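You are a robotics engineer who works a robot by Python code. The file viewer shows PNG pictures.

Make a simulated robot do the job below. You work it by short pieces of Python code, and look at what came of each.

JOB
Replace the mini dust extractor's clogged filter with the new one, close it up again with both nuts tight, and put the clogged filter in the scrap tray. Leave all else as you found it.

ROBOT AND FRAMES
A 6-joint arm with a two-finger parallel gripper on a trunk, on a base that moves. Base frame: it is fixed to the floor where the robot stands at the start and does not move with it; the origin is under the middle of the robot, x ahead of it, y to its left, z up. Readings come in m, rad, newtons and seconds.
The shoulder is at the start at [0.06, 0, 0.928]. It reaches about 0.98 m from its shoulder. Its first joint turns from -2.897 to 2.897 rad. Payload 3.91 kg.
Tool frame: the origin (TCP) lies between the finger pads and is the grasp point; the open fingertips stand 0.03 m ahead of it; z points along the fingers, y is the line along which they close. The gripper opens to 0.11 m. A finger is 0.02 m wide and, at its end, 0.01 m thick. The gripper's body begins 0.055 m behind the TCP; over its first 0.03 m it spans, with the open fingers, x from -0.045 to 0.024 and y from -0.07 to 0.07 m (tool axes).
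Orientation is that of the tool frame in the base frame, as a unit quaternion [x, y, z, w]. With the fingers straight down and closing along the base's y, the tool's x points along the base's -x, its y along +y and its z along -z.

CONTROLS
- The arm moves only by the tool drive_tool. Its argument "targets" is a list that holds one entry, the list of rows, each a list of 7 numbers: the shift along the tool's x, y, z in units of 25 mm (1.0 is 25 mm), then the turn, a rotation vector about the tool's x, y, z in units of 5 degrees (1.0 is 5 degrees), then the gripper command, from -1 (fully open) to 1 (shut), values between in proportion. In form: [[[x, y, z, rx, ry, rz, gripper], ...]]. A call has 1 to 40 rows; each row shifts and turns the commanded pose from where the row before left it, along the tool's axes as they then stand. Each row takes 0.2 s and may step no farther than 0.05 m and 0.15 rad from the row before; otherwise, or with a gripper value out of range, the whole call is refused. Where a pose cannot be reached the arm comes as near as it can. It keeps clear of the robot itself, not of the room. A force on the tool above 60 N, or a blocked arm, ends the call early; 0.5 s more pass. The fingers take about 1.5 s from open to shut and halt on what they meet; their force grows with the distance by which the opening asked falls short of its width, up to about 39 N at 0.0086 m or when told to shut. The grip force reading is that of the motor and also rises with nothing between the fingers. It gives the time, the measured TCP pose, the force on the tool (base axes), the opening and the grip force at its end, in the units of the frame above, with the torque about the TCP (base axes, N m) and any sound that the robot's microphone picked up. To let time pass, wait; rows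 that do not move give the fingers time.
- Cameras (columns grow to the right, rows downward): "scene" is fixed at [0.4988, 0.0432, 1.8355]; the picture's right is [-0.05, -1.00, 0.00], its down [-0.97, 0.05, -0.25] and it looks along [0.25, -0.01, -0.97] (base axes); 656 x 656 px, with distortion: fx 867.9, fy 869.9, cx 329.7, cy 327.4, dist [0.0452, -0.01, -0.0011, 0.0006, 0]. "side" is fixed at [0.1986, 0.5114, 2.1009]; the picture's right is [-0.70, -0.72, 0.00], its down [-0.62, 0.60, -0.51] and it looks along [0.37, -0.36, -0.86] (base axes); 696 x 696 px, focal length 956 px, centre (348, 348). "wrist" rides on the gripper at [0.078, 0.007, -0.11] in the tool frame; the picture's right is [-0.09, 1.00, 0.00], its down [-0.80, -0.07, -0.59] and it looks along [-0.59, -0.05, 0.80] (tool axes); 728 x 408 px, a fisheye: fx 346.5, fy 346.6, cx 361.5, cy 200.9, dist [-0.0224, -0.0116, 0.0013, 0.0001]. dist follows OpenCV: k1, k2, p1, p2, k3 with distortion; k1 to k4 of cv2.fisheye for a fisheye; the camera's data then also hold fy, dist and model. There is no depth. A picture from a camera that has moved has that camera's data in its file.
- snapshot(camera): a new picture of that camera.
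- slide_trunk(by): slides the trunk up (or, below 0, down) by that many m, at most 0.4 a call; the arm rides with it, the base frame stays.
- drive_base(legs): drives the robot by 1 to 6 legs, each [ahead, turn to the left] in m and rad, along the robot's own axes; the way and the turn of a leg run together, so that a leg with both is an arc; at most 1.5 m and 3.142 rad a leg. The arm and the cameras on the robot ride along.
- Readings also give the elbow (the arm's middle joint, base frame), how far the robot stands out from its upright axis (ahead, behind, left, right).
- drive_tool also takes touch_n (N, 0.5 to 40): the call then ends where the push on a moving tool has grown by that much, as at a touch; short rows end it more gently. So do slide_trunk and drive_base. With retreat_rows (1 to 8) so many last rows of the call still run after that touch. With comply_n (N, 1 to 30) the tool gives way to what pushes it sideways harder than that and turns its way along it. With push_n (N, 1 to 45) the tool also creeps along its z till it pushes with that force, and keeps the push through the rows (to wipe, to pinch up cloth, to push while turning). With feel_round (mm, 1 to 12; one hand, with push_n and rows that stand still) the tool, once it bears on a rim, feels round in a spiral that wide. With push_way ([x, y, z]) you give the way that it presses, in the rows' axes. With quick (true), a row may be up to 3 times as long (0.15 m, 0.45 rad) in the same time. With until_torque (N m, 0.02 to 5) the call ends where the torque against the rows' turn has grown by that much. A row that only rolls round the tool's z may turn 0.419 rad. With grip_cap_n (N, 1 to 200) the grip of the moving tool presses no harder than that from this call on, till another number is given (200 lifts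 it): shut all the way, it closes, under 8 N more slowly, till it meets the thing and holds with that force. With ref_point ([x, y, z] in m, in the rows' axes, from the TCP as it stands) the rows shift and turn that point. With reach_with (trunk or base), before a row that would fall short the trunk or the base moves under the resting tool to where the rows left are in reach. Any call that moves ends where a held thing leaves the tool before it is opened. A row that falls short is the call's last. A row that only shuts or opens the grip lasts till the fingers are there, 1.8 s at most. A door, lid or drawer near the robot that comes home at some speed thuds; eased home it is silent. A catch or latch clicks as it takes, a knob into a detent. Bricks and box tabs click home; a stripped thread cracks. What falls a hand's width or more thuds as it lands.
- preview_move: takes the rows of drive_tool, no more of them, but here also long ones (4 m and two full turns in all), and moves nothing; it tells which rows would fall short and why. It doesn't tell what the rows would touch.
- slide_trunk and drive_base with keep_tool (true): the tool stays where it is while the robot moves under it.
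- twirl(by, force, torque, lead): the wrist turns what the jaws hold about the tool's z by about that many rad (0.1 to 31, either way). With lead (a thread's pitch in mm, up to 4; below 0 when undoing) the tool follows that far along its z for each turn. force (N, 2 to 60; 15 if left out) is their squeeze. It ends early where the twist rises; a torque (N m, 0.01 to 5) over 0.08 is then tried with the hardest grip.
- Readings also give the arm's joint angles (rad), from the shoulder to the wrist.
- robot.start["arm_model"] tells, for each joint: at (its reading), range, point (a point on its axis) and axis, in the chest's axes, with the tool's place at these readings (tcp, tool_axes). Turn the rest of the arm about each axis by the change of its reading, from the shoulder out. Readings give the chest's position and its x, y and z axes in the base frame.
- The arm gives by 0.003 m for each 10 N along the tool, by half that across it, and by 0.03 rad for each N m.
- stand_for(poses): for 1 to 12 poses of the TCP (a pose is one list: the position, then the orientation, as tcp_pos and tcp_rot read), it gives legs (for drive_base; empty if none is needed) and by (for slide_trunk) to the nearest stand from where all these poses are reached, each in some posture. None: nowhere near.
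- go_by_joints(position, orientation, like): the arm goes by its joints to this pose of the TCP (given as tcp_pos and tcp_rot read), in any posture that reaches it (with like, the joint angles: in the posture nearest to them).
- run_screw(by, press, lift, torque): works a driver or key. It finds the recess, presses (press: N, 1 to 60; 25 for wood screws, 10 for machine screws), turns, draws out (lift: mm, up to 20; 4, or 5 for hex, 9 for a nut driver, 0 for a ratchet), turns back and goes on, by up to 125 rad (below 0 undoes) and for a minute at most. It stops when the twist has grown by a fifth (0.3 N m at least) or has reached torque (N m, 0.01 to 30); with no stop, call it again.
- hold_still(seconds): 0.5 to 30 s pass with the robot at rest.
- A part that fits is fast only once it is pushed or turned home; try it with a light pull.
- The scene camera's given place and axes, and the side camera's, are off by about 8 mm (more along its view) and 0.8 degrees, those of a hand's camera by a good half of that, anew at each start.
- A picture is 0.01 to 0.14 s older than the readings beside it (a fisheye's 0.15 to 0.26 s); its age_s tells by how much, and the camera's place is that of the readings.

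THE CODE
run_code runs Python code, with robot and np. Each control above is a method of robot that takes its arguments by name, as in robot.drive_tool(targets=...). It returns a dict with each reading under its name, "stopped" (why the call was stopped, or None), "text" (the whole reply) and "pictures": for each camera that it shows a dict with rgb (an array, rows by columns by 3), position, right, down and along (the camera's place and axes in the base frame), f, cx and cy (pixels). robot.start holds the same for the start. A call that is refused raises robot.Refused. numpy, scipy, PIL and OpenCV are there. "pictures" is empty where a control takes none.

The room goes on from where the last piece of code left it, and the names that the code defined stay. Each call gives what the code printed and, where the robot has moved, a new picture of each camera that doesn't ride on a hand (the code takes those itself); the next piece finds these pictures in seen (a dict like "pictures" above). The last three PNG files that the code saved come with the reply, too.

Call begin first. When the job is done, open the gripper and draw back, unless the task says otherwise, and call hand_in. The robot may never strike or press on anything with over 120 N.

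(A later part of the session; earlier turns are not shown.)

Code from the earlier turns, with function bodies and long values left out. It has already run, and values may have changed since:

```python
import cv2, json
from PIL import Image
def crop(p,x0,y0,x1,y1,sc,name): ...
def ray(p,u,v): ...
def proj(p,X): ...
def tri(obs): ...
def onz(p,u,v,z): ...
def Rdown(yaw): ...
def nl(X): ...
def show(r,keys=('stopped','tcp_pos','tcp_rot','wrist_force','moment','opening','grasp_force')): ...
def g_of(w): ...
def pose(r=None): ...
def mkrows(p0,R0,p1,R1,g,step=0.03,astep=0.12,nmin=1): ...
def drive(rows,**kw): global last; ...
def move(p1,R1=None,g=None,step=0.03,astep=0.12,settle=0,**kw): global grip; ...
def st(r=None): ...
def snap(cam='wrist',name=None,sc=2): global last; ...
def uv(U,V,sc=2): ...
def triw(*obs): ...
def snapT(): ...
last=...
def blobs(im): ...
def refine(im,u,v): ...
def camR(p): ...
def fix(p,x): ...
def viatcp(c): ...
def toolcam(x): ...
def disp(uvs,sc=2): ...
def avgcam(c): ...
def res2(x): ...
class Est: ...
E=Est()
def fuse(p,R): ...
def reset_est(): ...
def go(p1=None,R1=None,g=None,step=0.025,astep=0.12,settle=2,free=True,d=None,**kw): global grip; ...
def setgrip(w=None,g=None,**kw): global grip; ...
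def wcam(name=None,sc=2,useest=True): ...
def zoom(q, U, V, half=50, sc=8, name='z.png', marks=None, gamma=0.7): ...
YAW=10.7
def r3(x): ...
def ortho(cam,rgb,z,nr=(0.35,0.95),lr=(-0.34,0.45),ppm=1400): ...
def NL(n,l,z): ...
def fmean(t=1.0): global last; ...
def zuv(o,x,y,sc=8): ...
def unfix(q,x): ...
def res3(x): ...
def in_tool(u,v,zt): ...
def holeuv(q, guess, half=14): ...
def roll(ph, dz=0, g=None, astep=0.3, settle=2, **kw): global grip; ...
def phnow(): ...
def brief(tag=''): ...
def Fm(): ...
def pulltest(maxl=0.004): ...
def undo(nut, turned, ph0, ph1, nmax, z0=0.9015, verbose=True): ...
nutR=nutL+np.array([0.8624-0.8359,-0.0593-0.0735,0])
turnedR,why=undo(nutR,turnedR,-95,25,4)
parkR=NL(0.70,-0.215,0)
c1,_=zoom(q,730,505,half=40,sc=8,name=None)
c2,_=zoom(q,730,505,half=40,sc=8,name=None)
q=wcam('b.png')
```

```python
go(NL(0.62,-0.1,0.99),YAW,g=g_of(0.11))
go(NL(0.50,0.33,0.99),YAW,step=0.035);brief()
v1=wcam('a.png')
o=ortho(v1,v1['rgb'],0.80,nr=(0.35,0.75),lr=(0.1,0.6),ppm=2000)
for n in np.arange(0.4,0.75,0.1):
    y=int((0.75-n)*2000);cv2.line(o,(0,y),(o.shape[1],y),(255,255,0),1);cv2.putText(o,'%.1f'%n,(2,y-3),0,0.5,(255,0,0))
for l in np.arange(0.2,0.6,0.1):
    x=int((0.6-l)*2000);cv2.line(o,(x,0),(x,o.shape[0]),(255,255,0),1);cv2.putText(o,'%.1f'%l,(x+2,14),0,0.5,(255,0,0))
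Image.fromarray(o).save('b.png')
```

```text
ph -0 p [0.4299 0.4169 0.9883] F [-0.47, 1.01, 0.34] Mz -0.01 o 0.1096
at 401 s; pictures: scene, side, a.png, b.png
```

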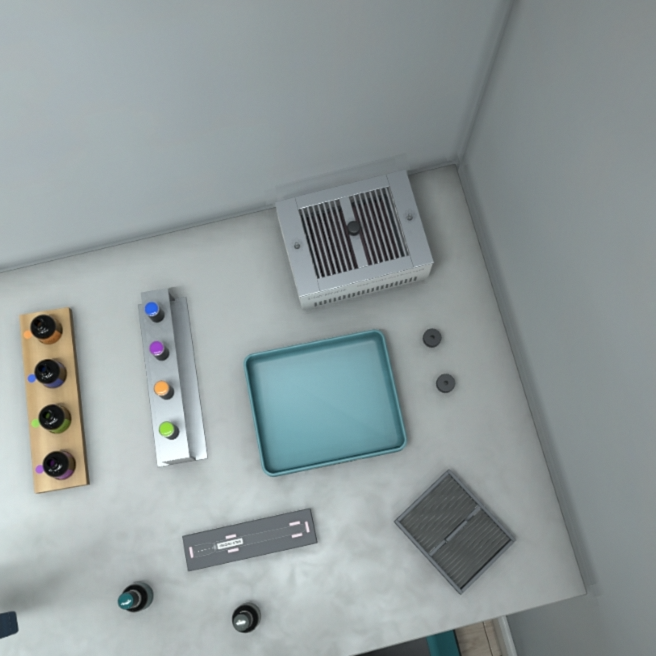

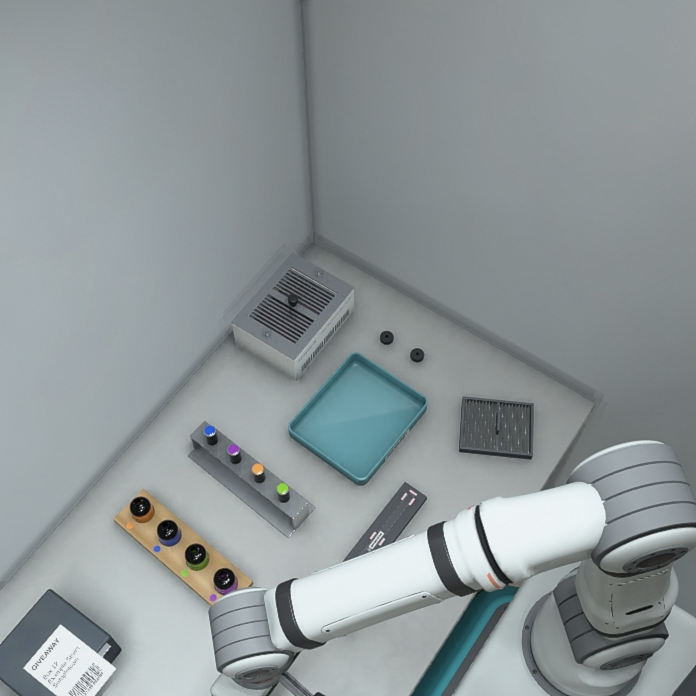

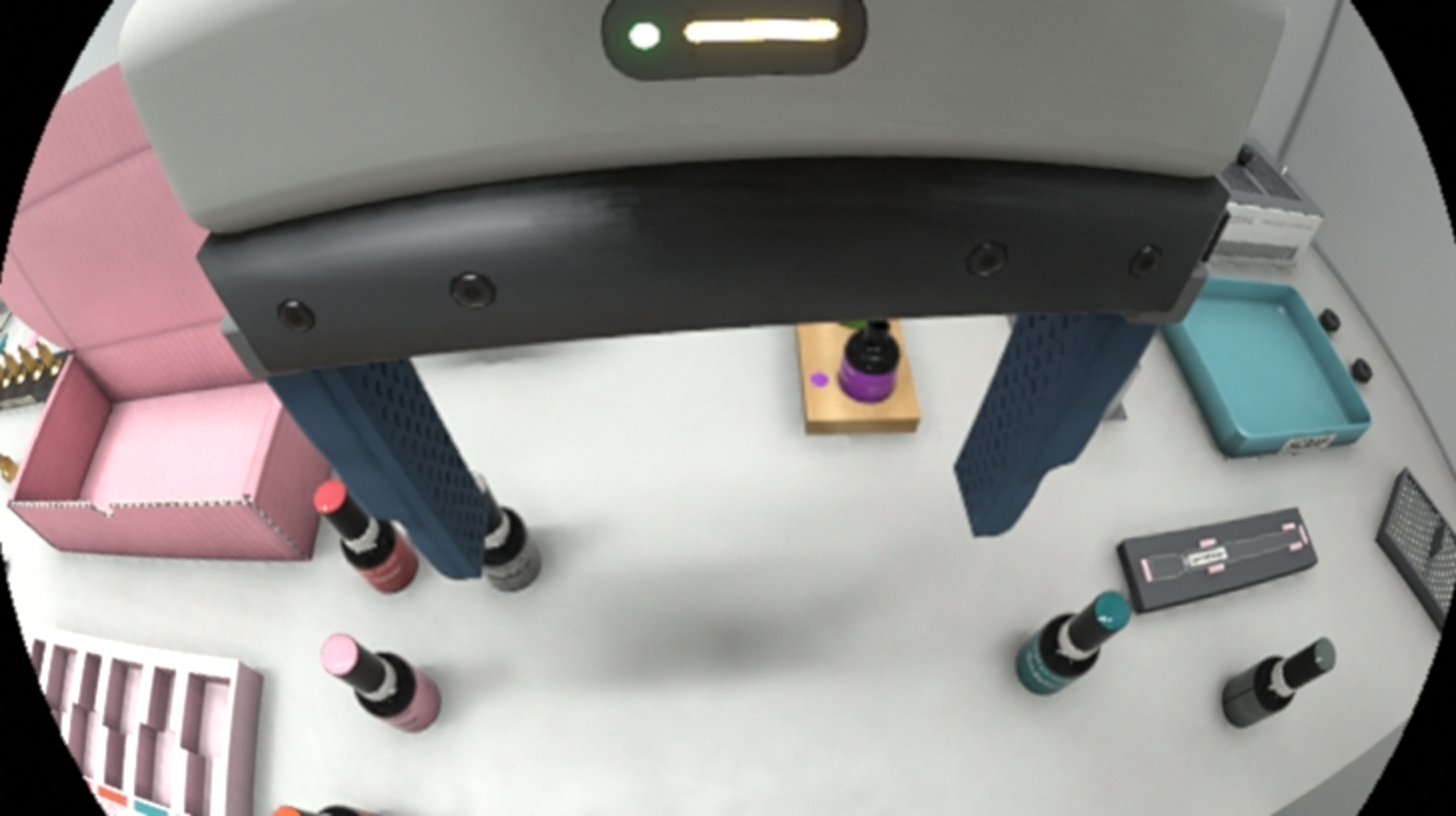

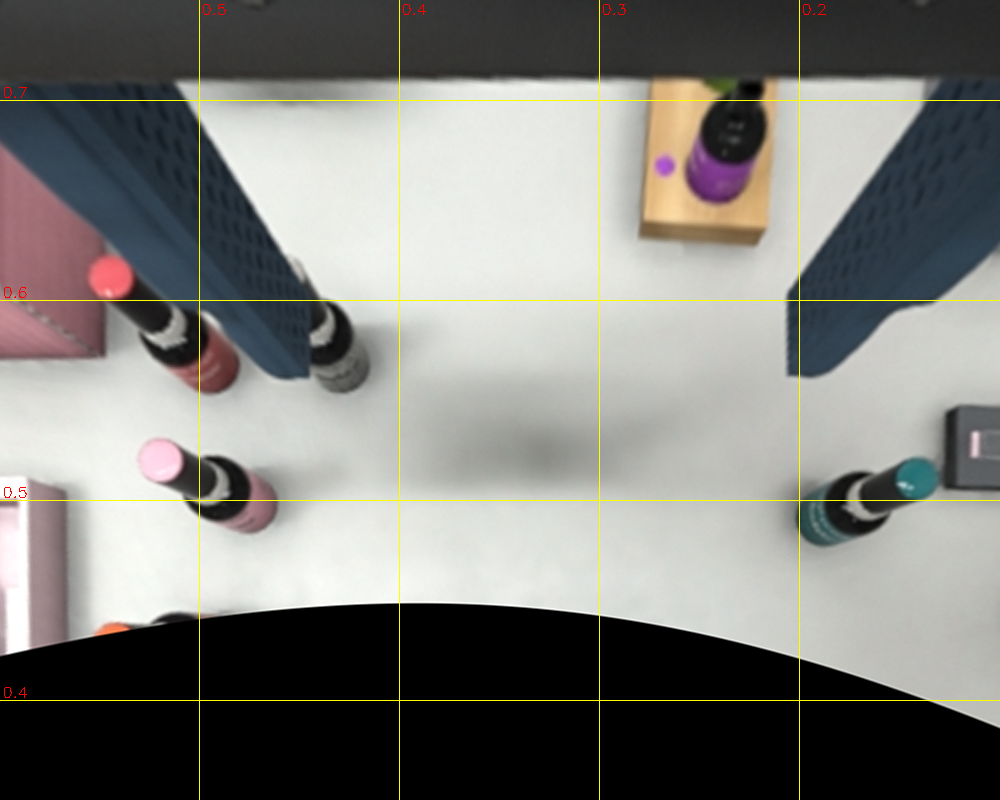

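```python
go(NL(0.72,-0.1,0.99),YAW,g=g_of(0.03),step=0.035)
knob=np.array([0.8473,0.006,0.886])
go((knob[0]-0.02,knob[1],0.945),YAW)
go((knob[0],knob[1],0.925),YAW,touch_n=4);brief()
l1=wcam('a.png')
c1,o1=zoom(l1,465,575,half=24,sc=10,name=None);c2,o2=zoom(l1,730,545,half=24,sc=10,name=None,marks=[knob]);c3,o3=zoom(l1,985,535,half=24,sc=10,name=None);print(o1,o2,o3)
Image.fromarray(np.hstack([c1,c2,c3])).save('b.png')
```

```text
ph -0 p [0.8479 0.0048 0.9241] F [0.21, 0.2, -0.12] Mz -0.03 o 0.0295  
(208, 263) (341, 248) (468, 243)
at 408 s; pictures: scene, side, a.png, b.png
```

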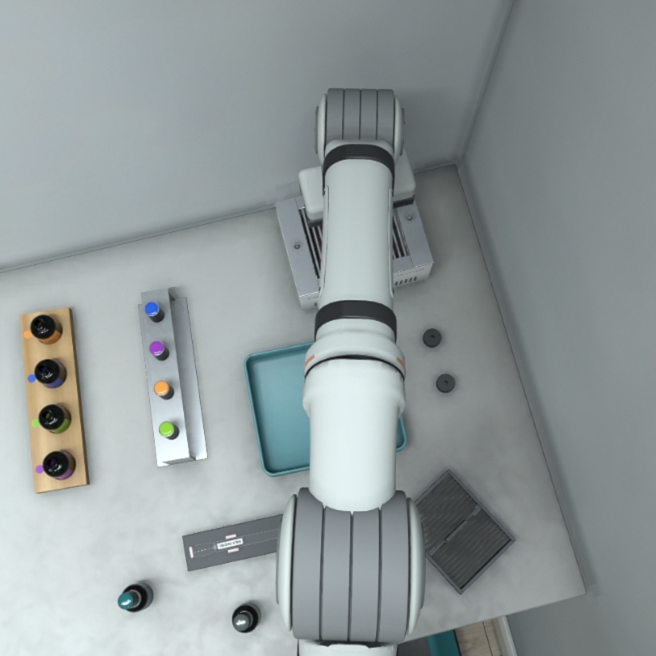

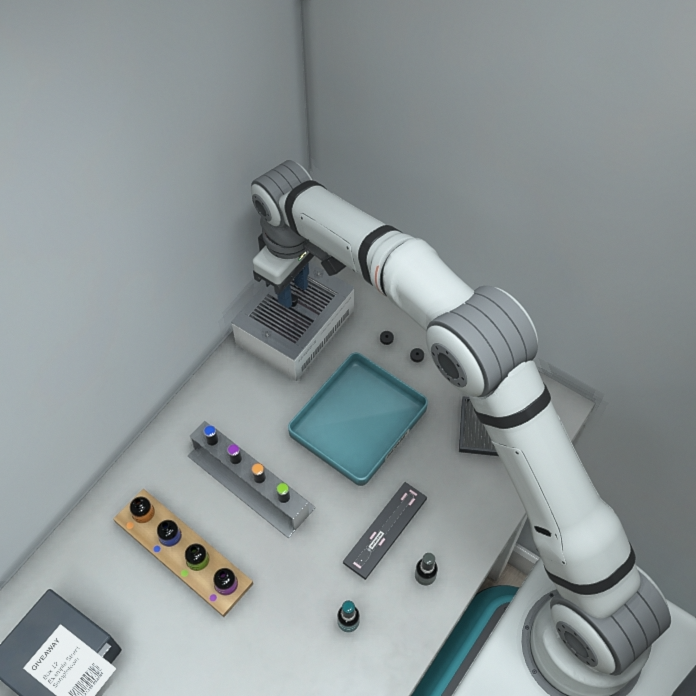

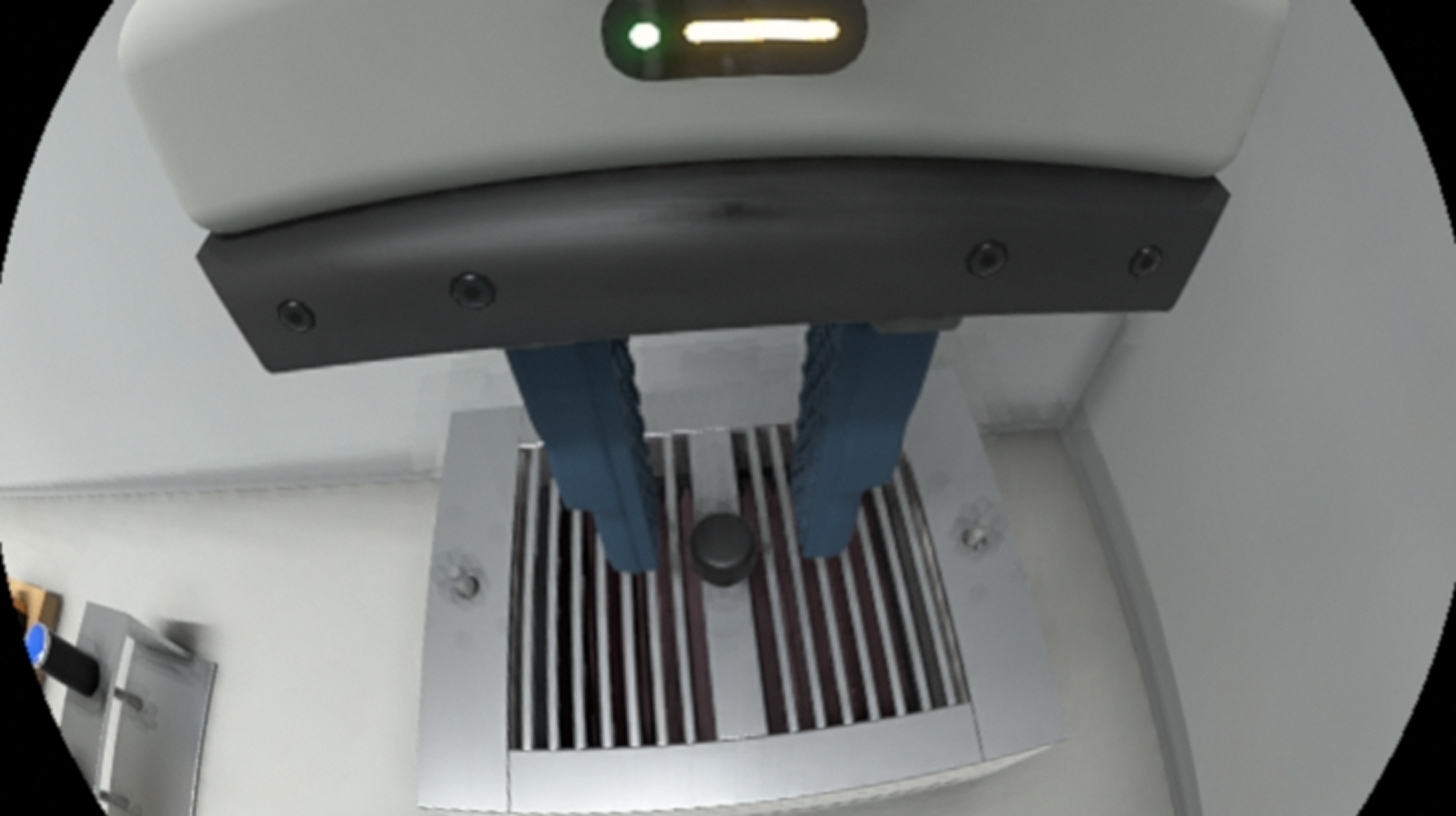

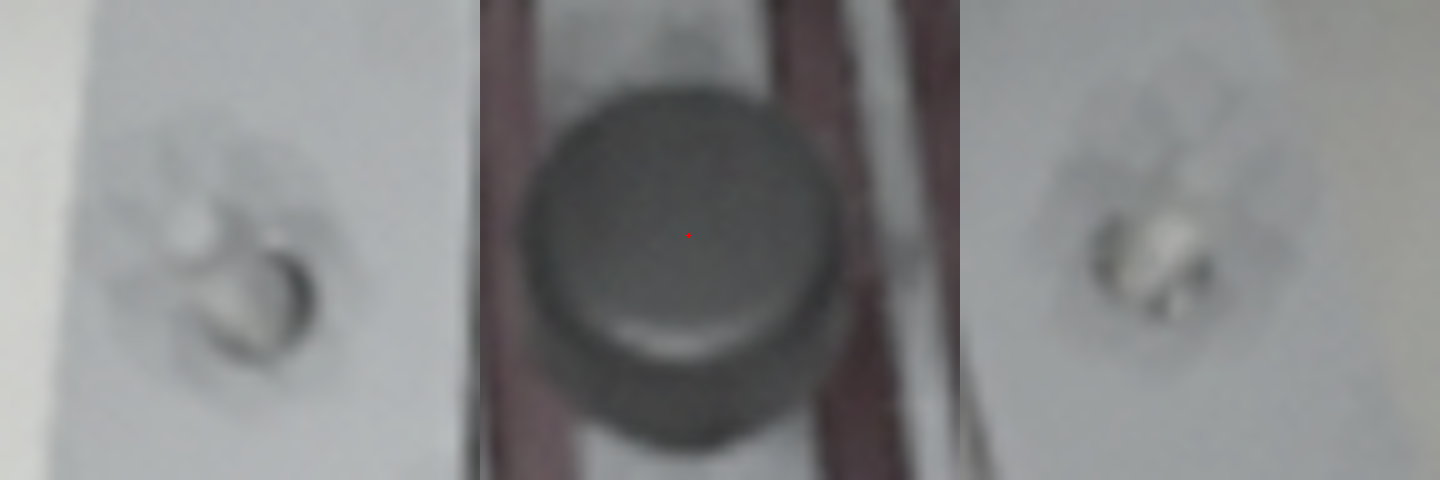

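```python
print(onz(l1,*zuv(o2,203,225,10),0.886),onz(l1,*zuv(o1,258,305,10),0.8685),onz(l1,*zuv(o3,190,265,10),0.8685))
go((knob[0]+0.0003,knob[1],0.9015),YAW,step=0.003,touch_n=4);brief()
setgrip(g=1,grip_cap_n=30);brief()
lid0=wcam('a.png');print(lid0['tcp'])
for i in range(6):
    f=Fm();d=np.clip(f[:2]*0.00012,-0.0005,0.0005)
    go(d=[d[0],d[1],0.003],step=0.001,free=False,settle=3);brief()
    if Fm()[2]<-5: break
lid1=wcam('b.png')
```

```text
[0.8478 0.0063 0.886 ] [0.8347 0.0723 0.8685] [ 0.8616 -0.0592  0.8685]
 ph -0 p [0.848  0.0045 0.9018] F [0.12, -0.14, -0.29] Mz 0.0 o 0.0295  
 ph -0 p [0.8477 0.0061 0.9028] F [-0.47, 0.04, 0.44] Mz -0.01 o 0.0148  
[0.8474 0.0055 0.9018]
 ph -0 p [0.8461 0.0037 0.9034] F [-0.02, 0.08, -1.13] Mz 0.06 o 0.0148  
 ph -0 p [0.8462 0.0054 0.9081] F [-0.01, 0.47, -0.83] Mz 0.0 o 0.0148  
 ph -0 p [0.8468 0.0049 0.9102] F [0.41, 0.14, -1.03] Mz -0.03 o 0.0148  
 ph -0 p [0.847  0.0048 0.9136] F [0.14, -0.13, -1.09] Mz -0.01 o 0.0148  
 ph -0 p [0.8458 0.0052 0.9167] F [-0.19, -0.19, -1.11] Mz 0.0 o 0.0148  
 ph -0 p [0.8481 0.0054 0.9182] F [-0.3, 0.42, -1.17] Mz -0.01 o 0.0148
at 421 s; pictures: scene, side, a.png, b.png
```

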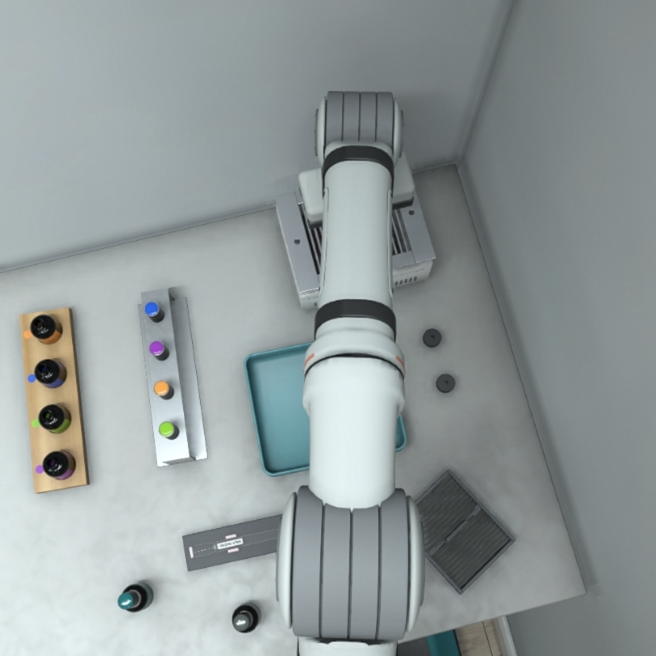

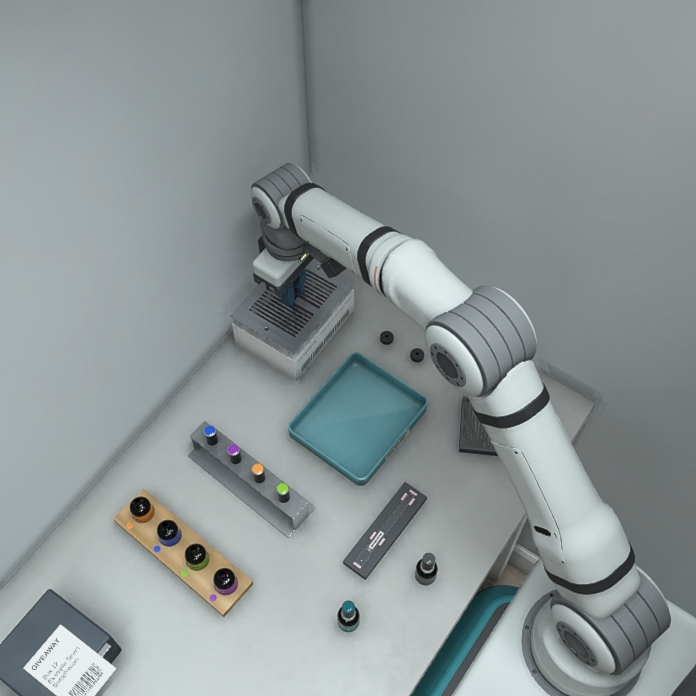

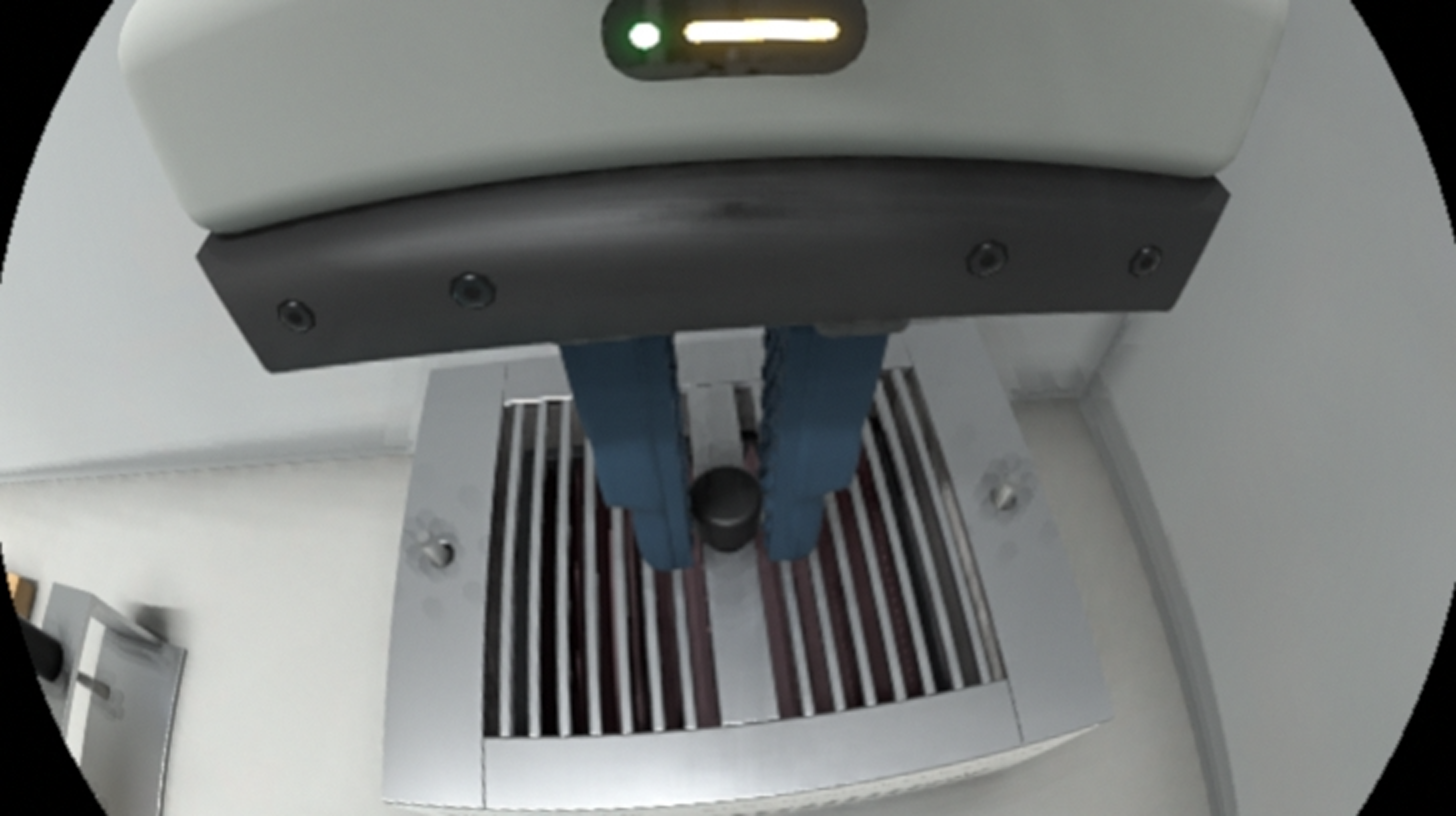

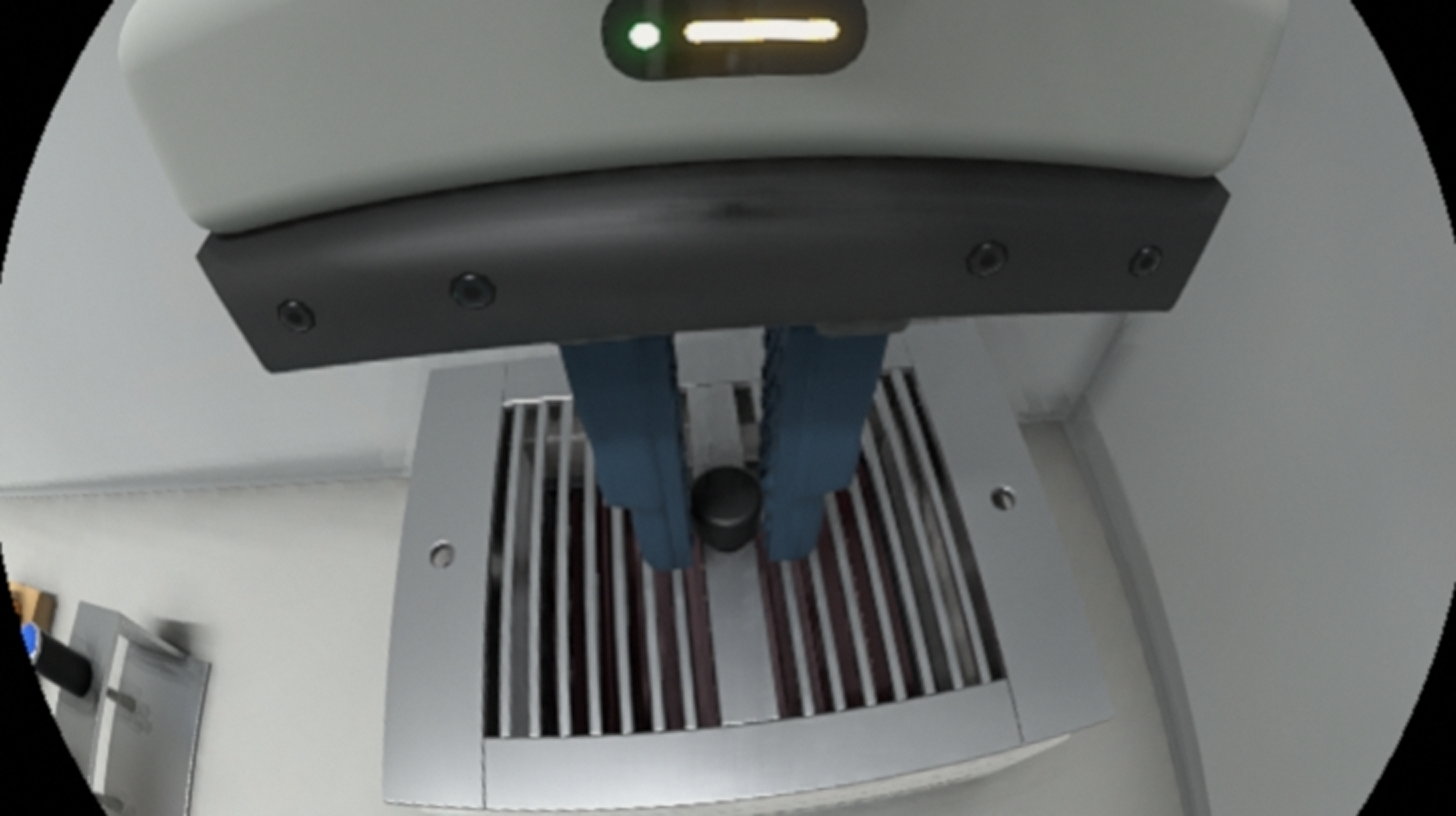

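```python
go(d=[-0.004,0,0.03],step=0.008);brief()
go(NL(0.78,-0.13,0.985),YAW,step=0.02)
go(NL(0.475,0.32,0.985),YAW,step=0.025);brief()
go(NL(0.475,0.32,0.93),YAW,step=0.015,touch_n=3);brief()
q=wcam('a.png')
```

```text
ph -0 p [0.8424 0.0068 0.949 ] F [-0.06, 0.0, -0.77] Mz 0.01 o 0.0148  
 ph -0 p [0.407  0.4015 0.9842] F [-0.35, 0.15, -1.13] Mz 0.02 o 0.0148  
 ph -0 p [0.4089 0.4011 0.9299] F [-0.11, 0.04, -1.12] Mz -0.01 o 0.0148
at 431 s; pictures: scene, side, a.png
```

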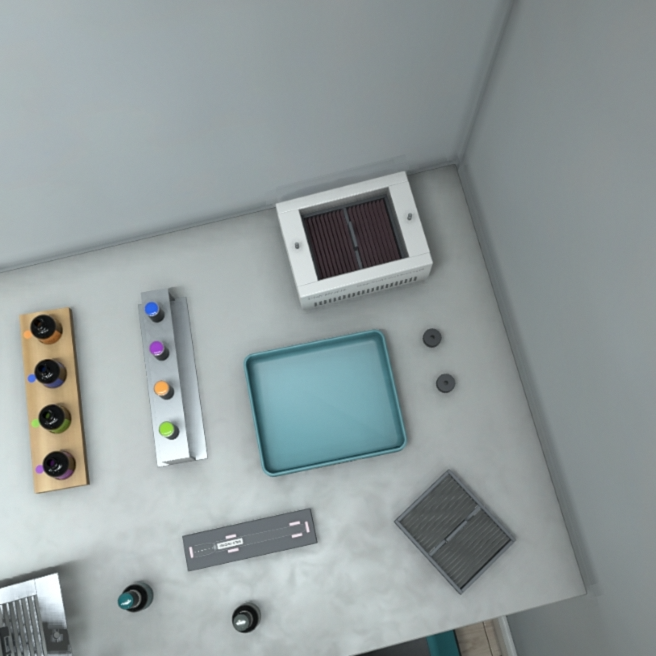

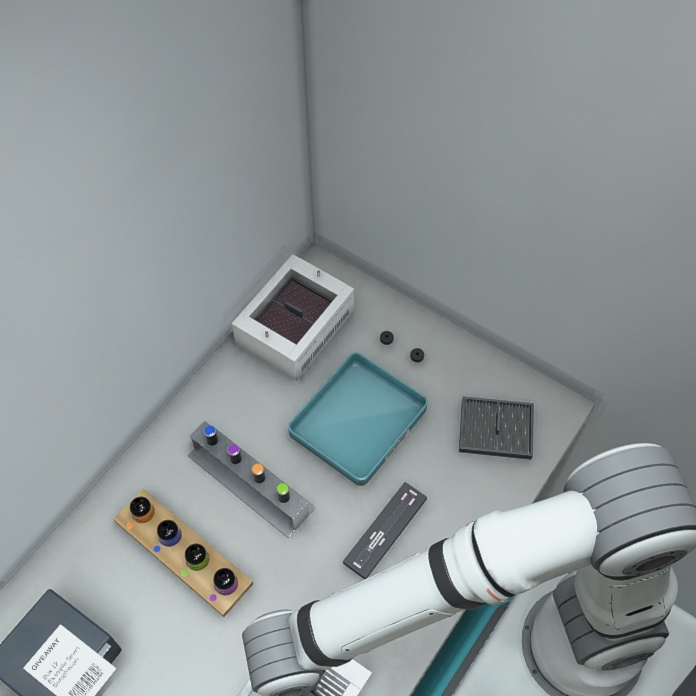

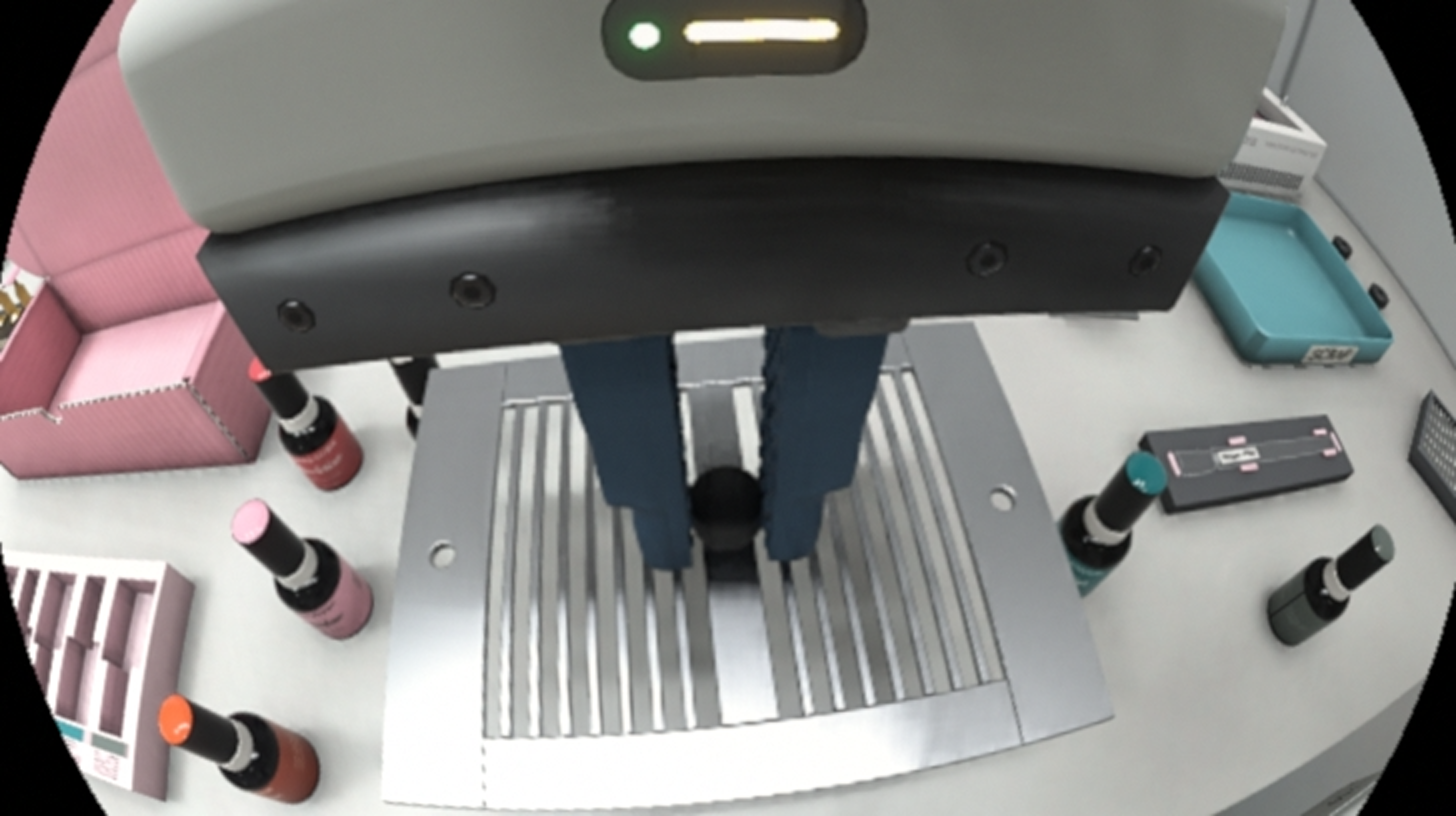

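```python
go(NL(0.475,0.32,0.85),YAW,step=0.006,touch_n=3);brief()
q=wcam('a.png')
if not last['stopped']:
    go(NL(0.475,0.32,0.83),YAW,step=0.001,touch_n=3,settle=0);brief()
    lidp=wcam(useest=False);print(lidp['tcp'])
    if last['stopped'] and last['tcp_pos'][2]<0.845:
        setgrip(0.03);brief()
        lidq=wcam('b.png');plid=E.p.copy()
        go(d=[0,0,0.025],step=0.005);go(d=[0,0,0.12]);brief()
```

```text
ph -0 p [0.4082 0.4009 0.8488] F [0.02, 0.09, -1.12] Mz 0.01 o 0.0148  
STOP: stopped in row 16: the force on the tool changed by as much as was asked; the commanded pose now lies on the row's line, as far along as the tool got
 ph -0 p [0.4077 0.4009 0.8368] F [0.3, -0.5, -0.6] Mz 0.0 o 0.0148 stopped in row 16: the force on the tool changed by as much as was asked; the commanded pose now lies on the row's line, as far along as the tool got 
[0.4079 0.4008 0.8367]
 ph -0 p [0.4103 0.4003 0.835 ] F [-0.02, 0.01, -0.18] Mz 0.03 o 0.0297  
 ph -0 p [0.4089 0.4007 0.9817] F [-0.2, -0.06, 0.15] Mz -0.02 o 0.0297
at 443 s; pictures: scene, side, a.png, b.png
```

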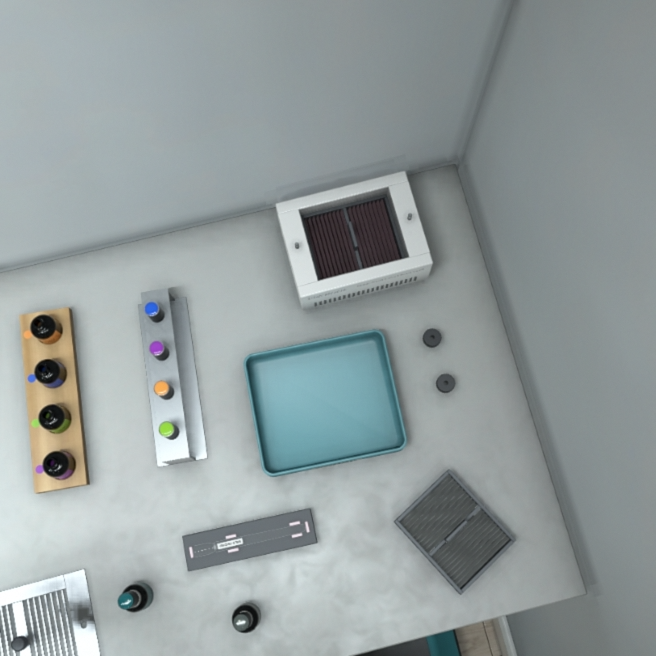

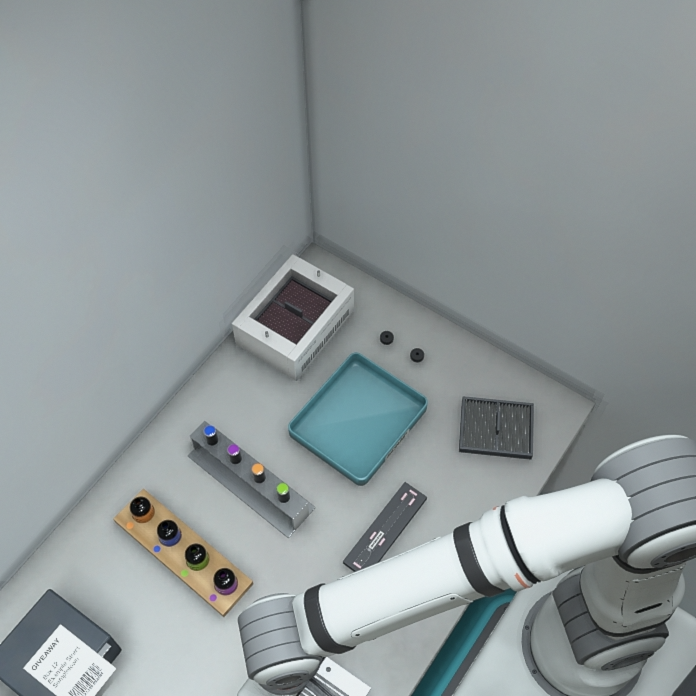

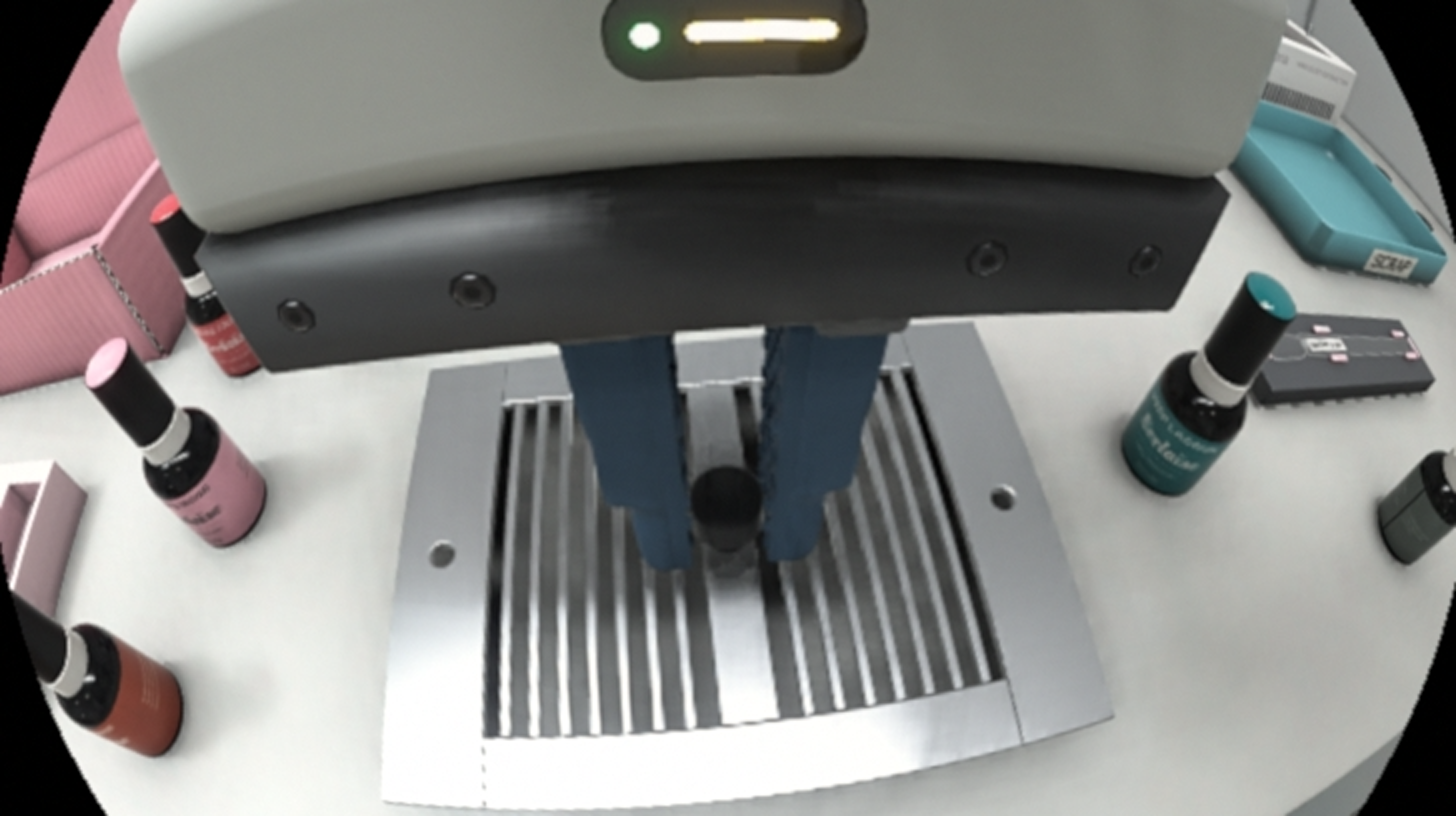

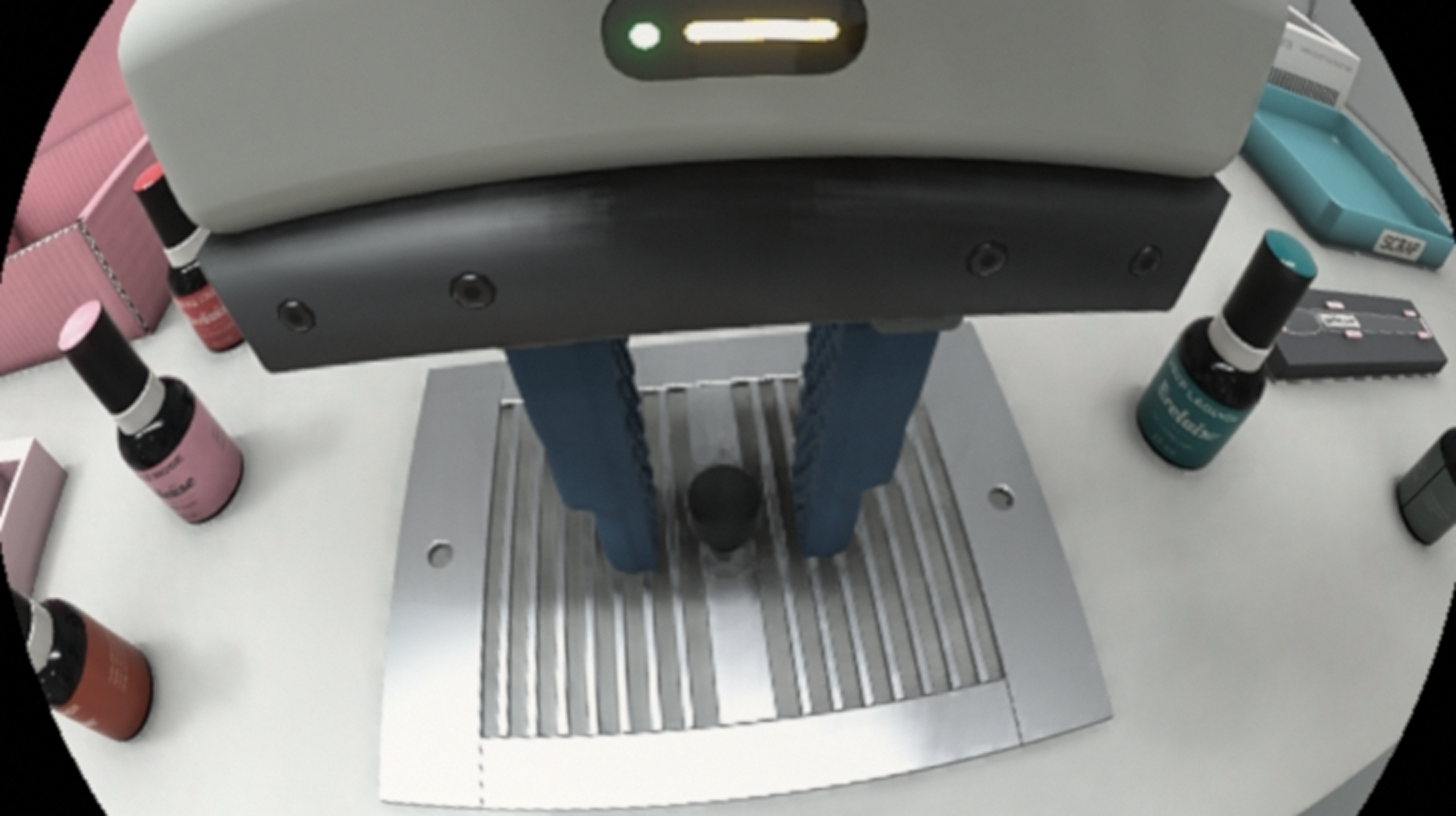

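```python
go(NL(0.72,-0.1,0.985),YAW,g=g_of(0.11),step=0.035)
go((0.82,0.002,0.935),YAW);h1=wcam('a.png')
go((0.85,0.007,0.93),YAW);h2=wcam('b.png')
go((0.835,0.005,0.93),YAW,g=g_of(0.05));go(None,YAW-70);h3=wcam('c.png');brief()
```

```text
ph -70 p [0.8363 0.0059 0.9321] F [-0.16, -0.03, -0.29] Mz 0.02 o 0.0494
at 453 s; pictures: scene, side, a.png, b.png, c.png
```

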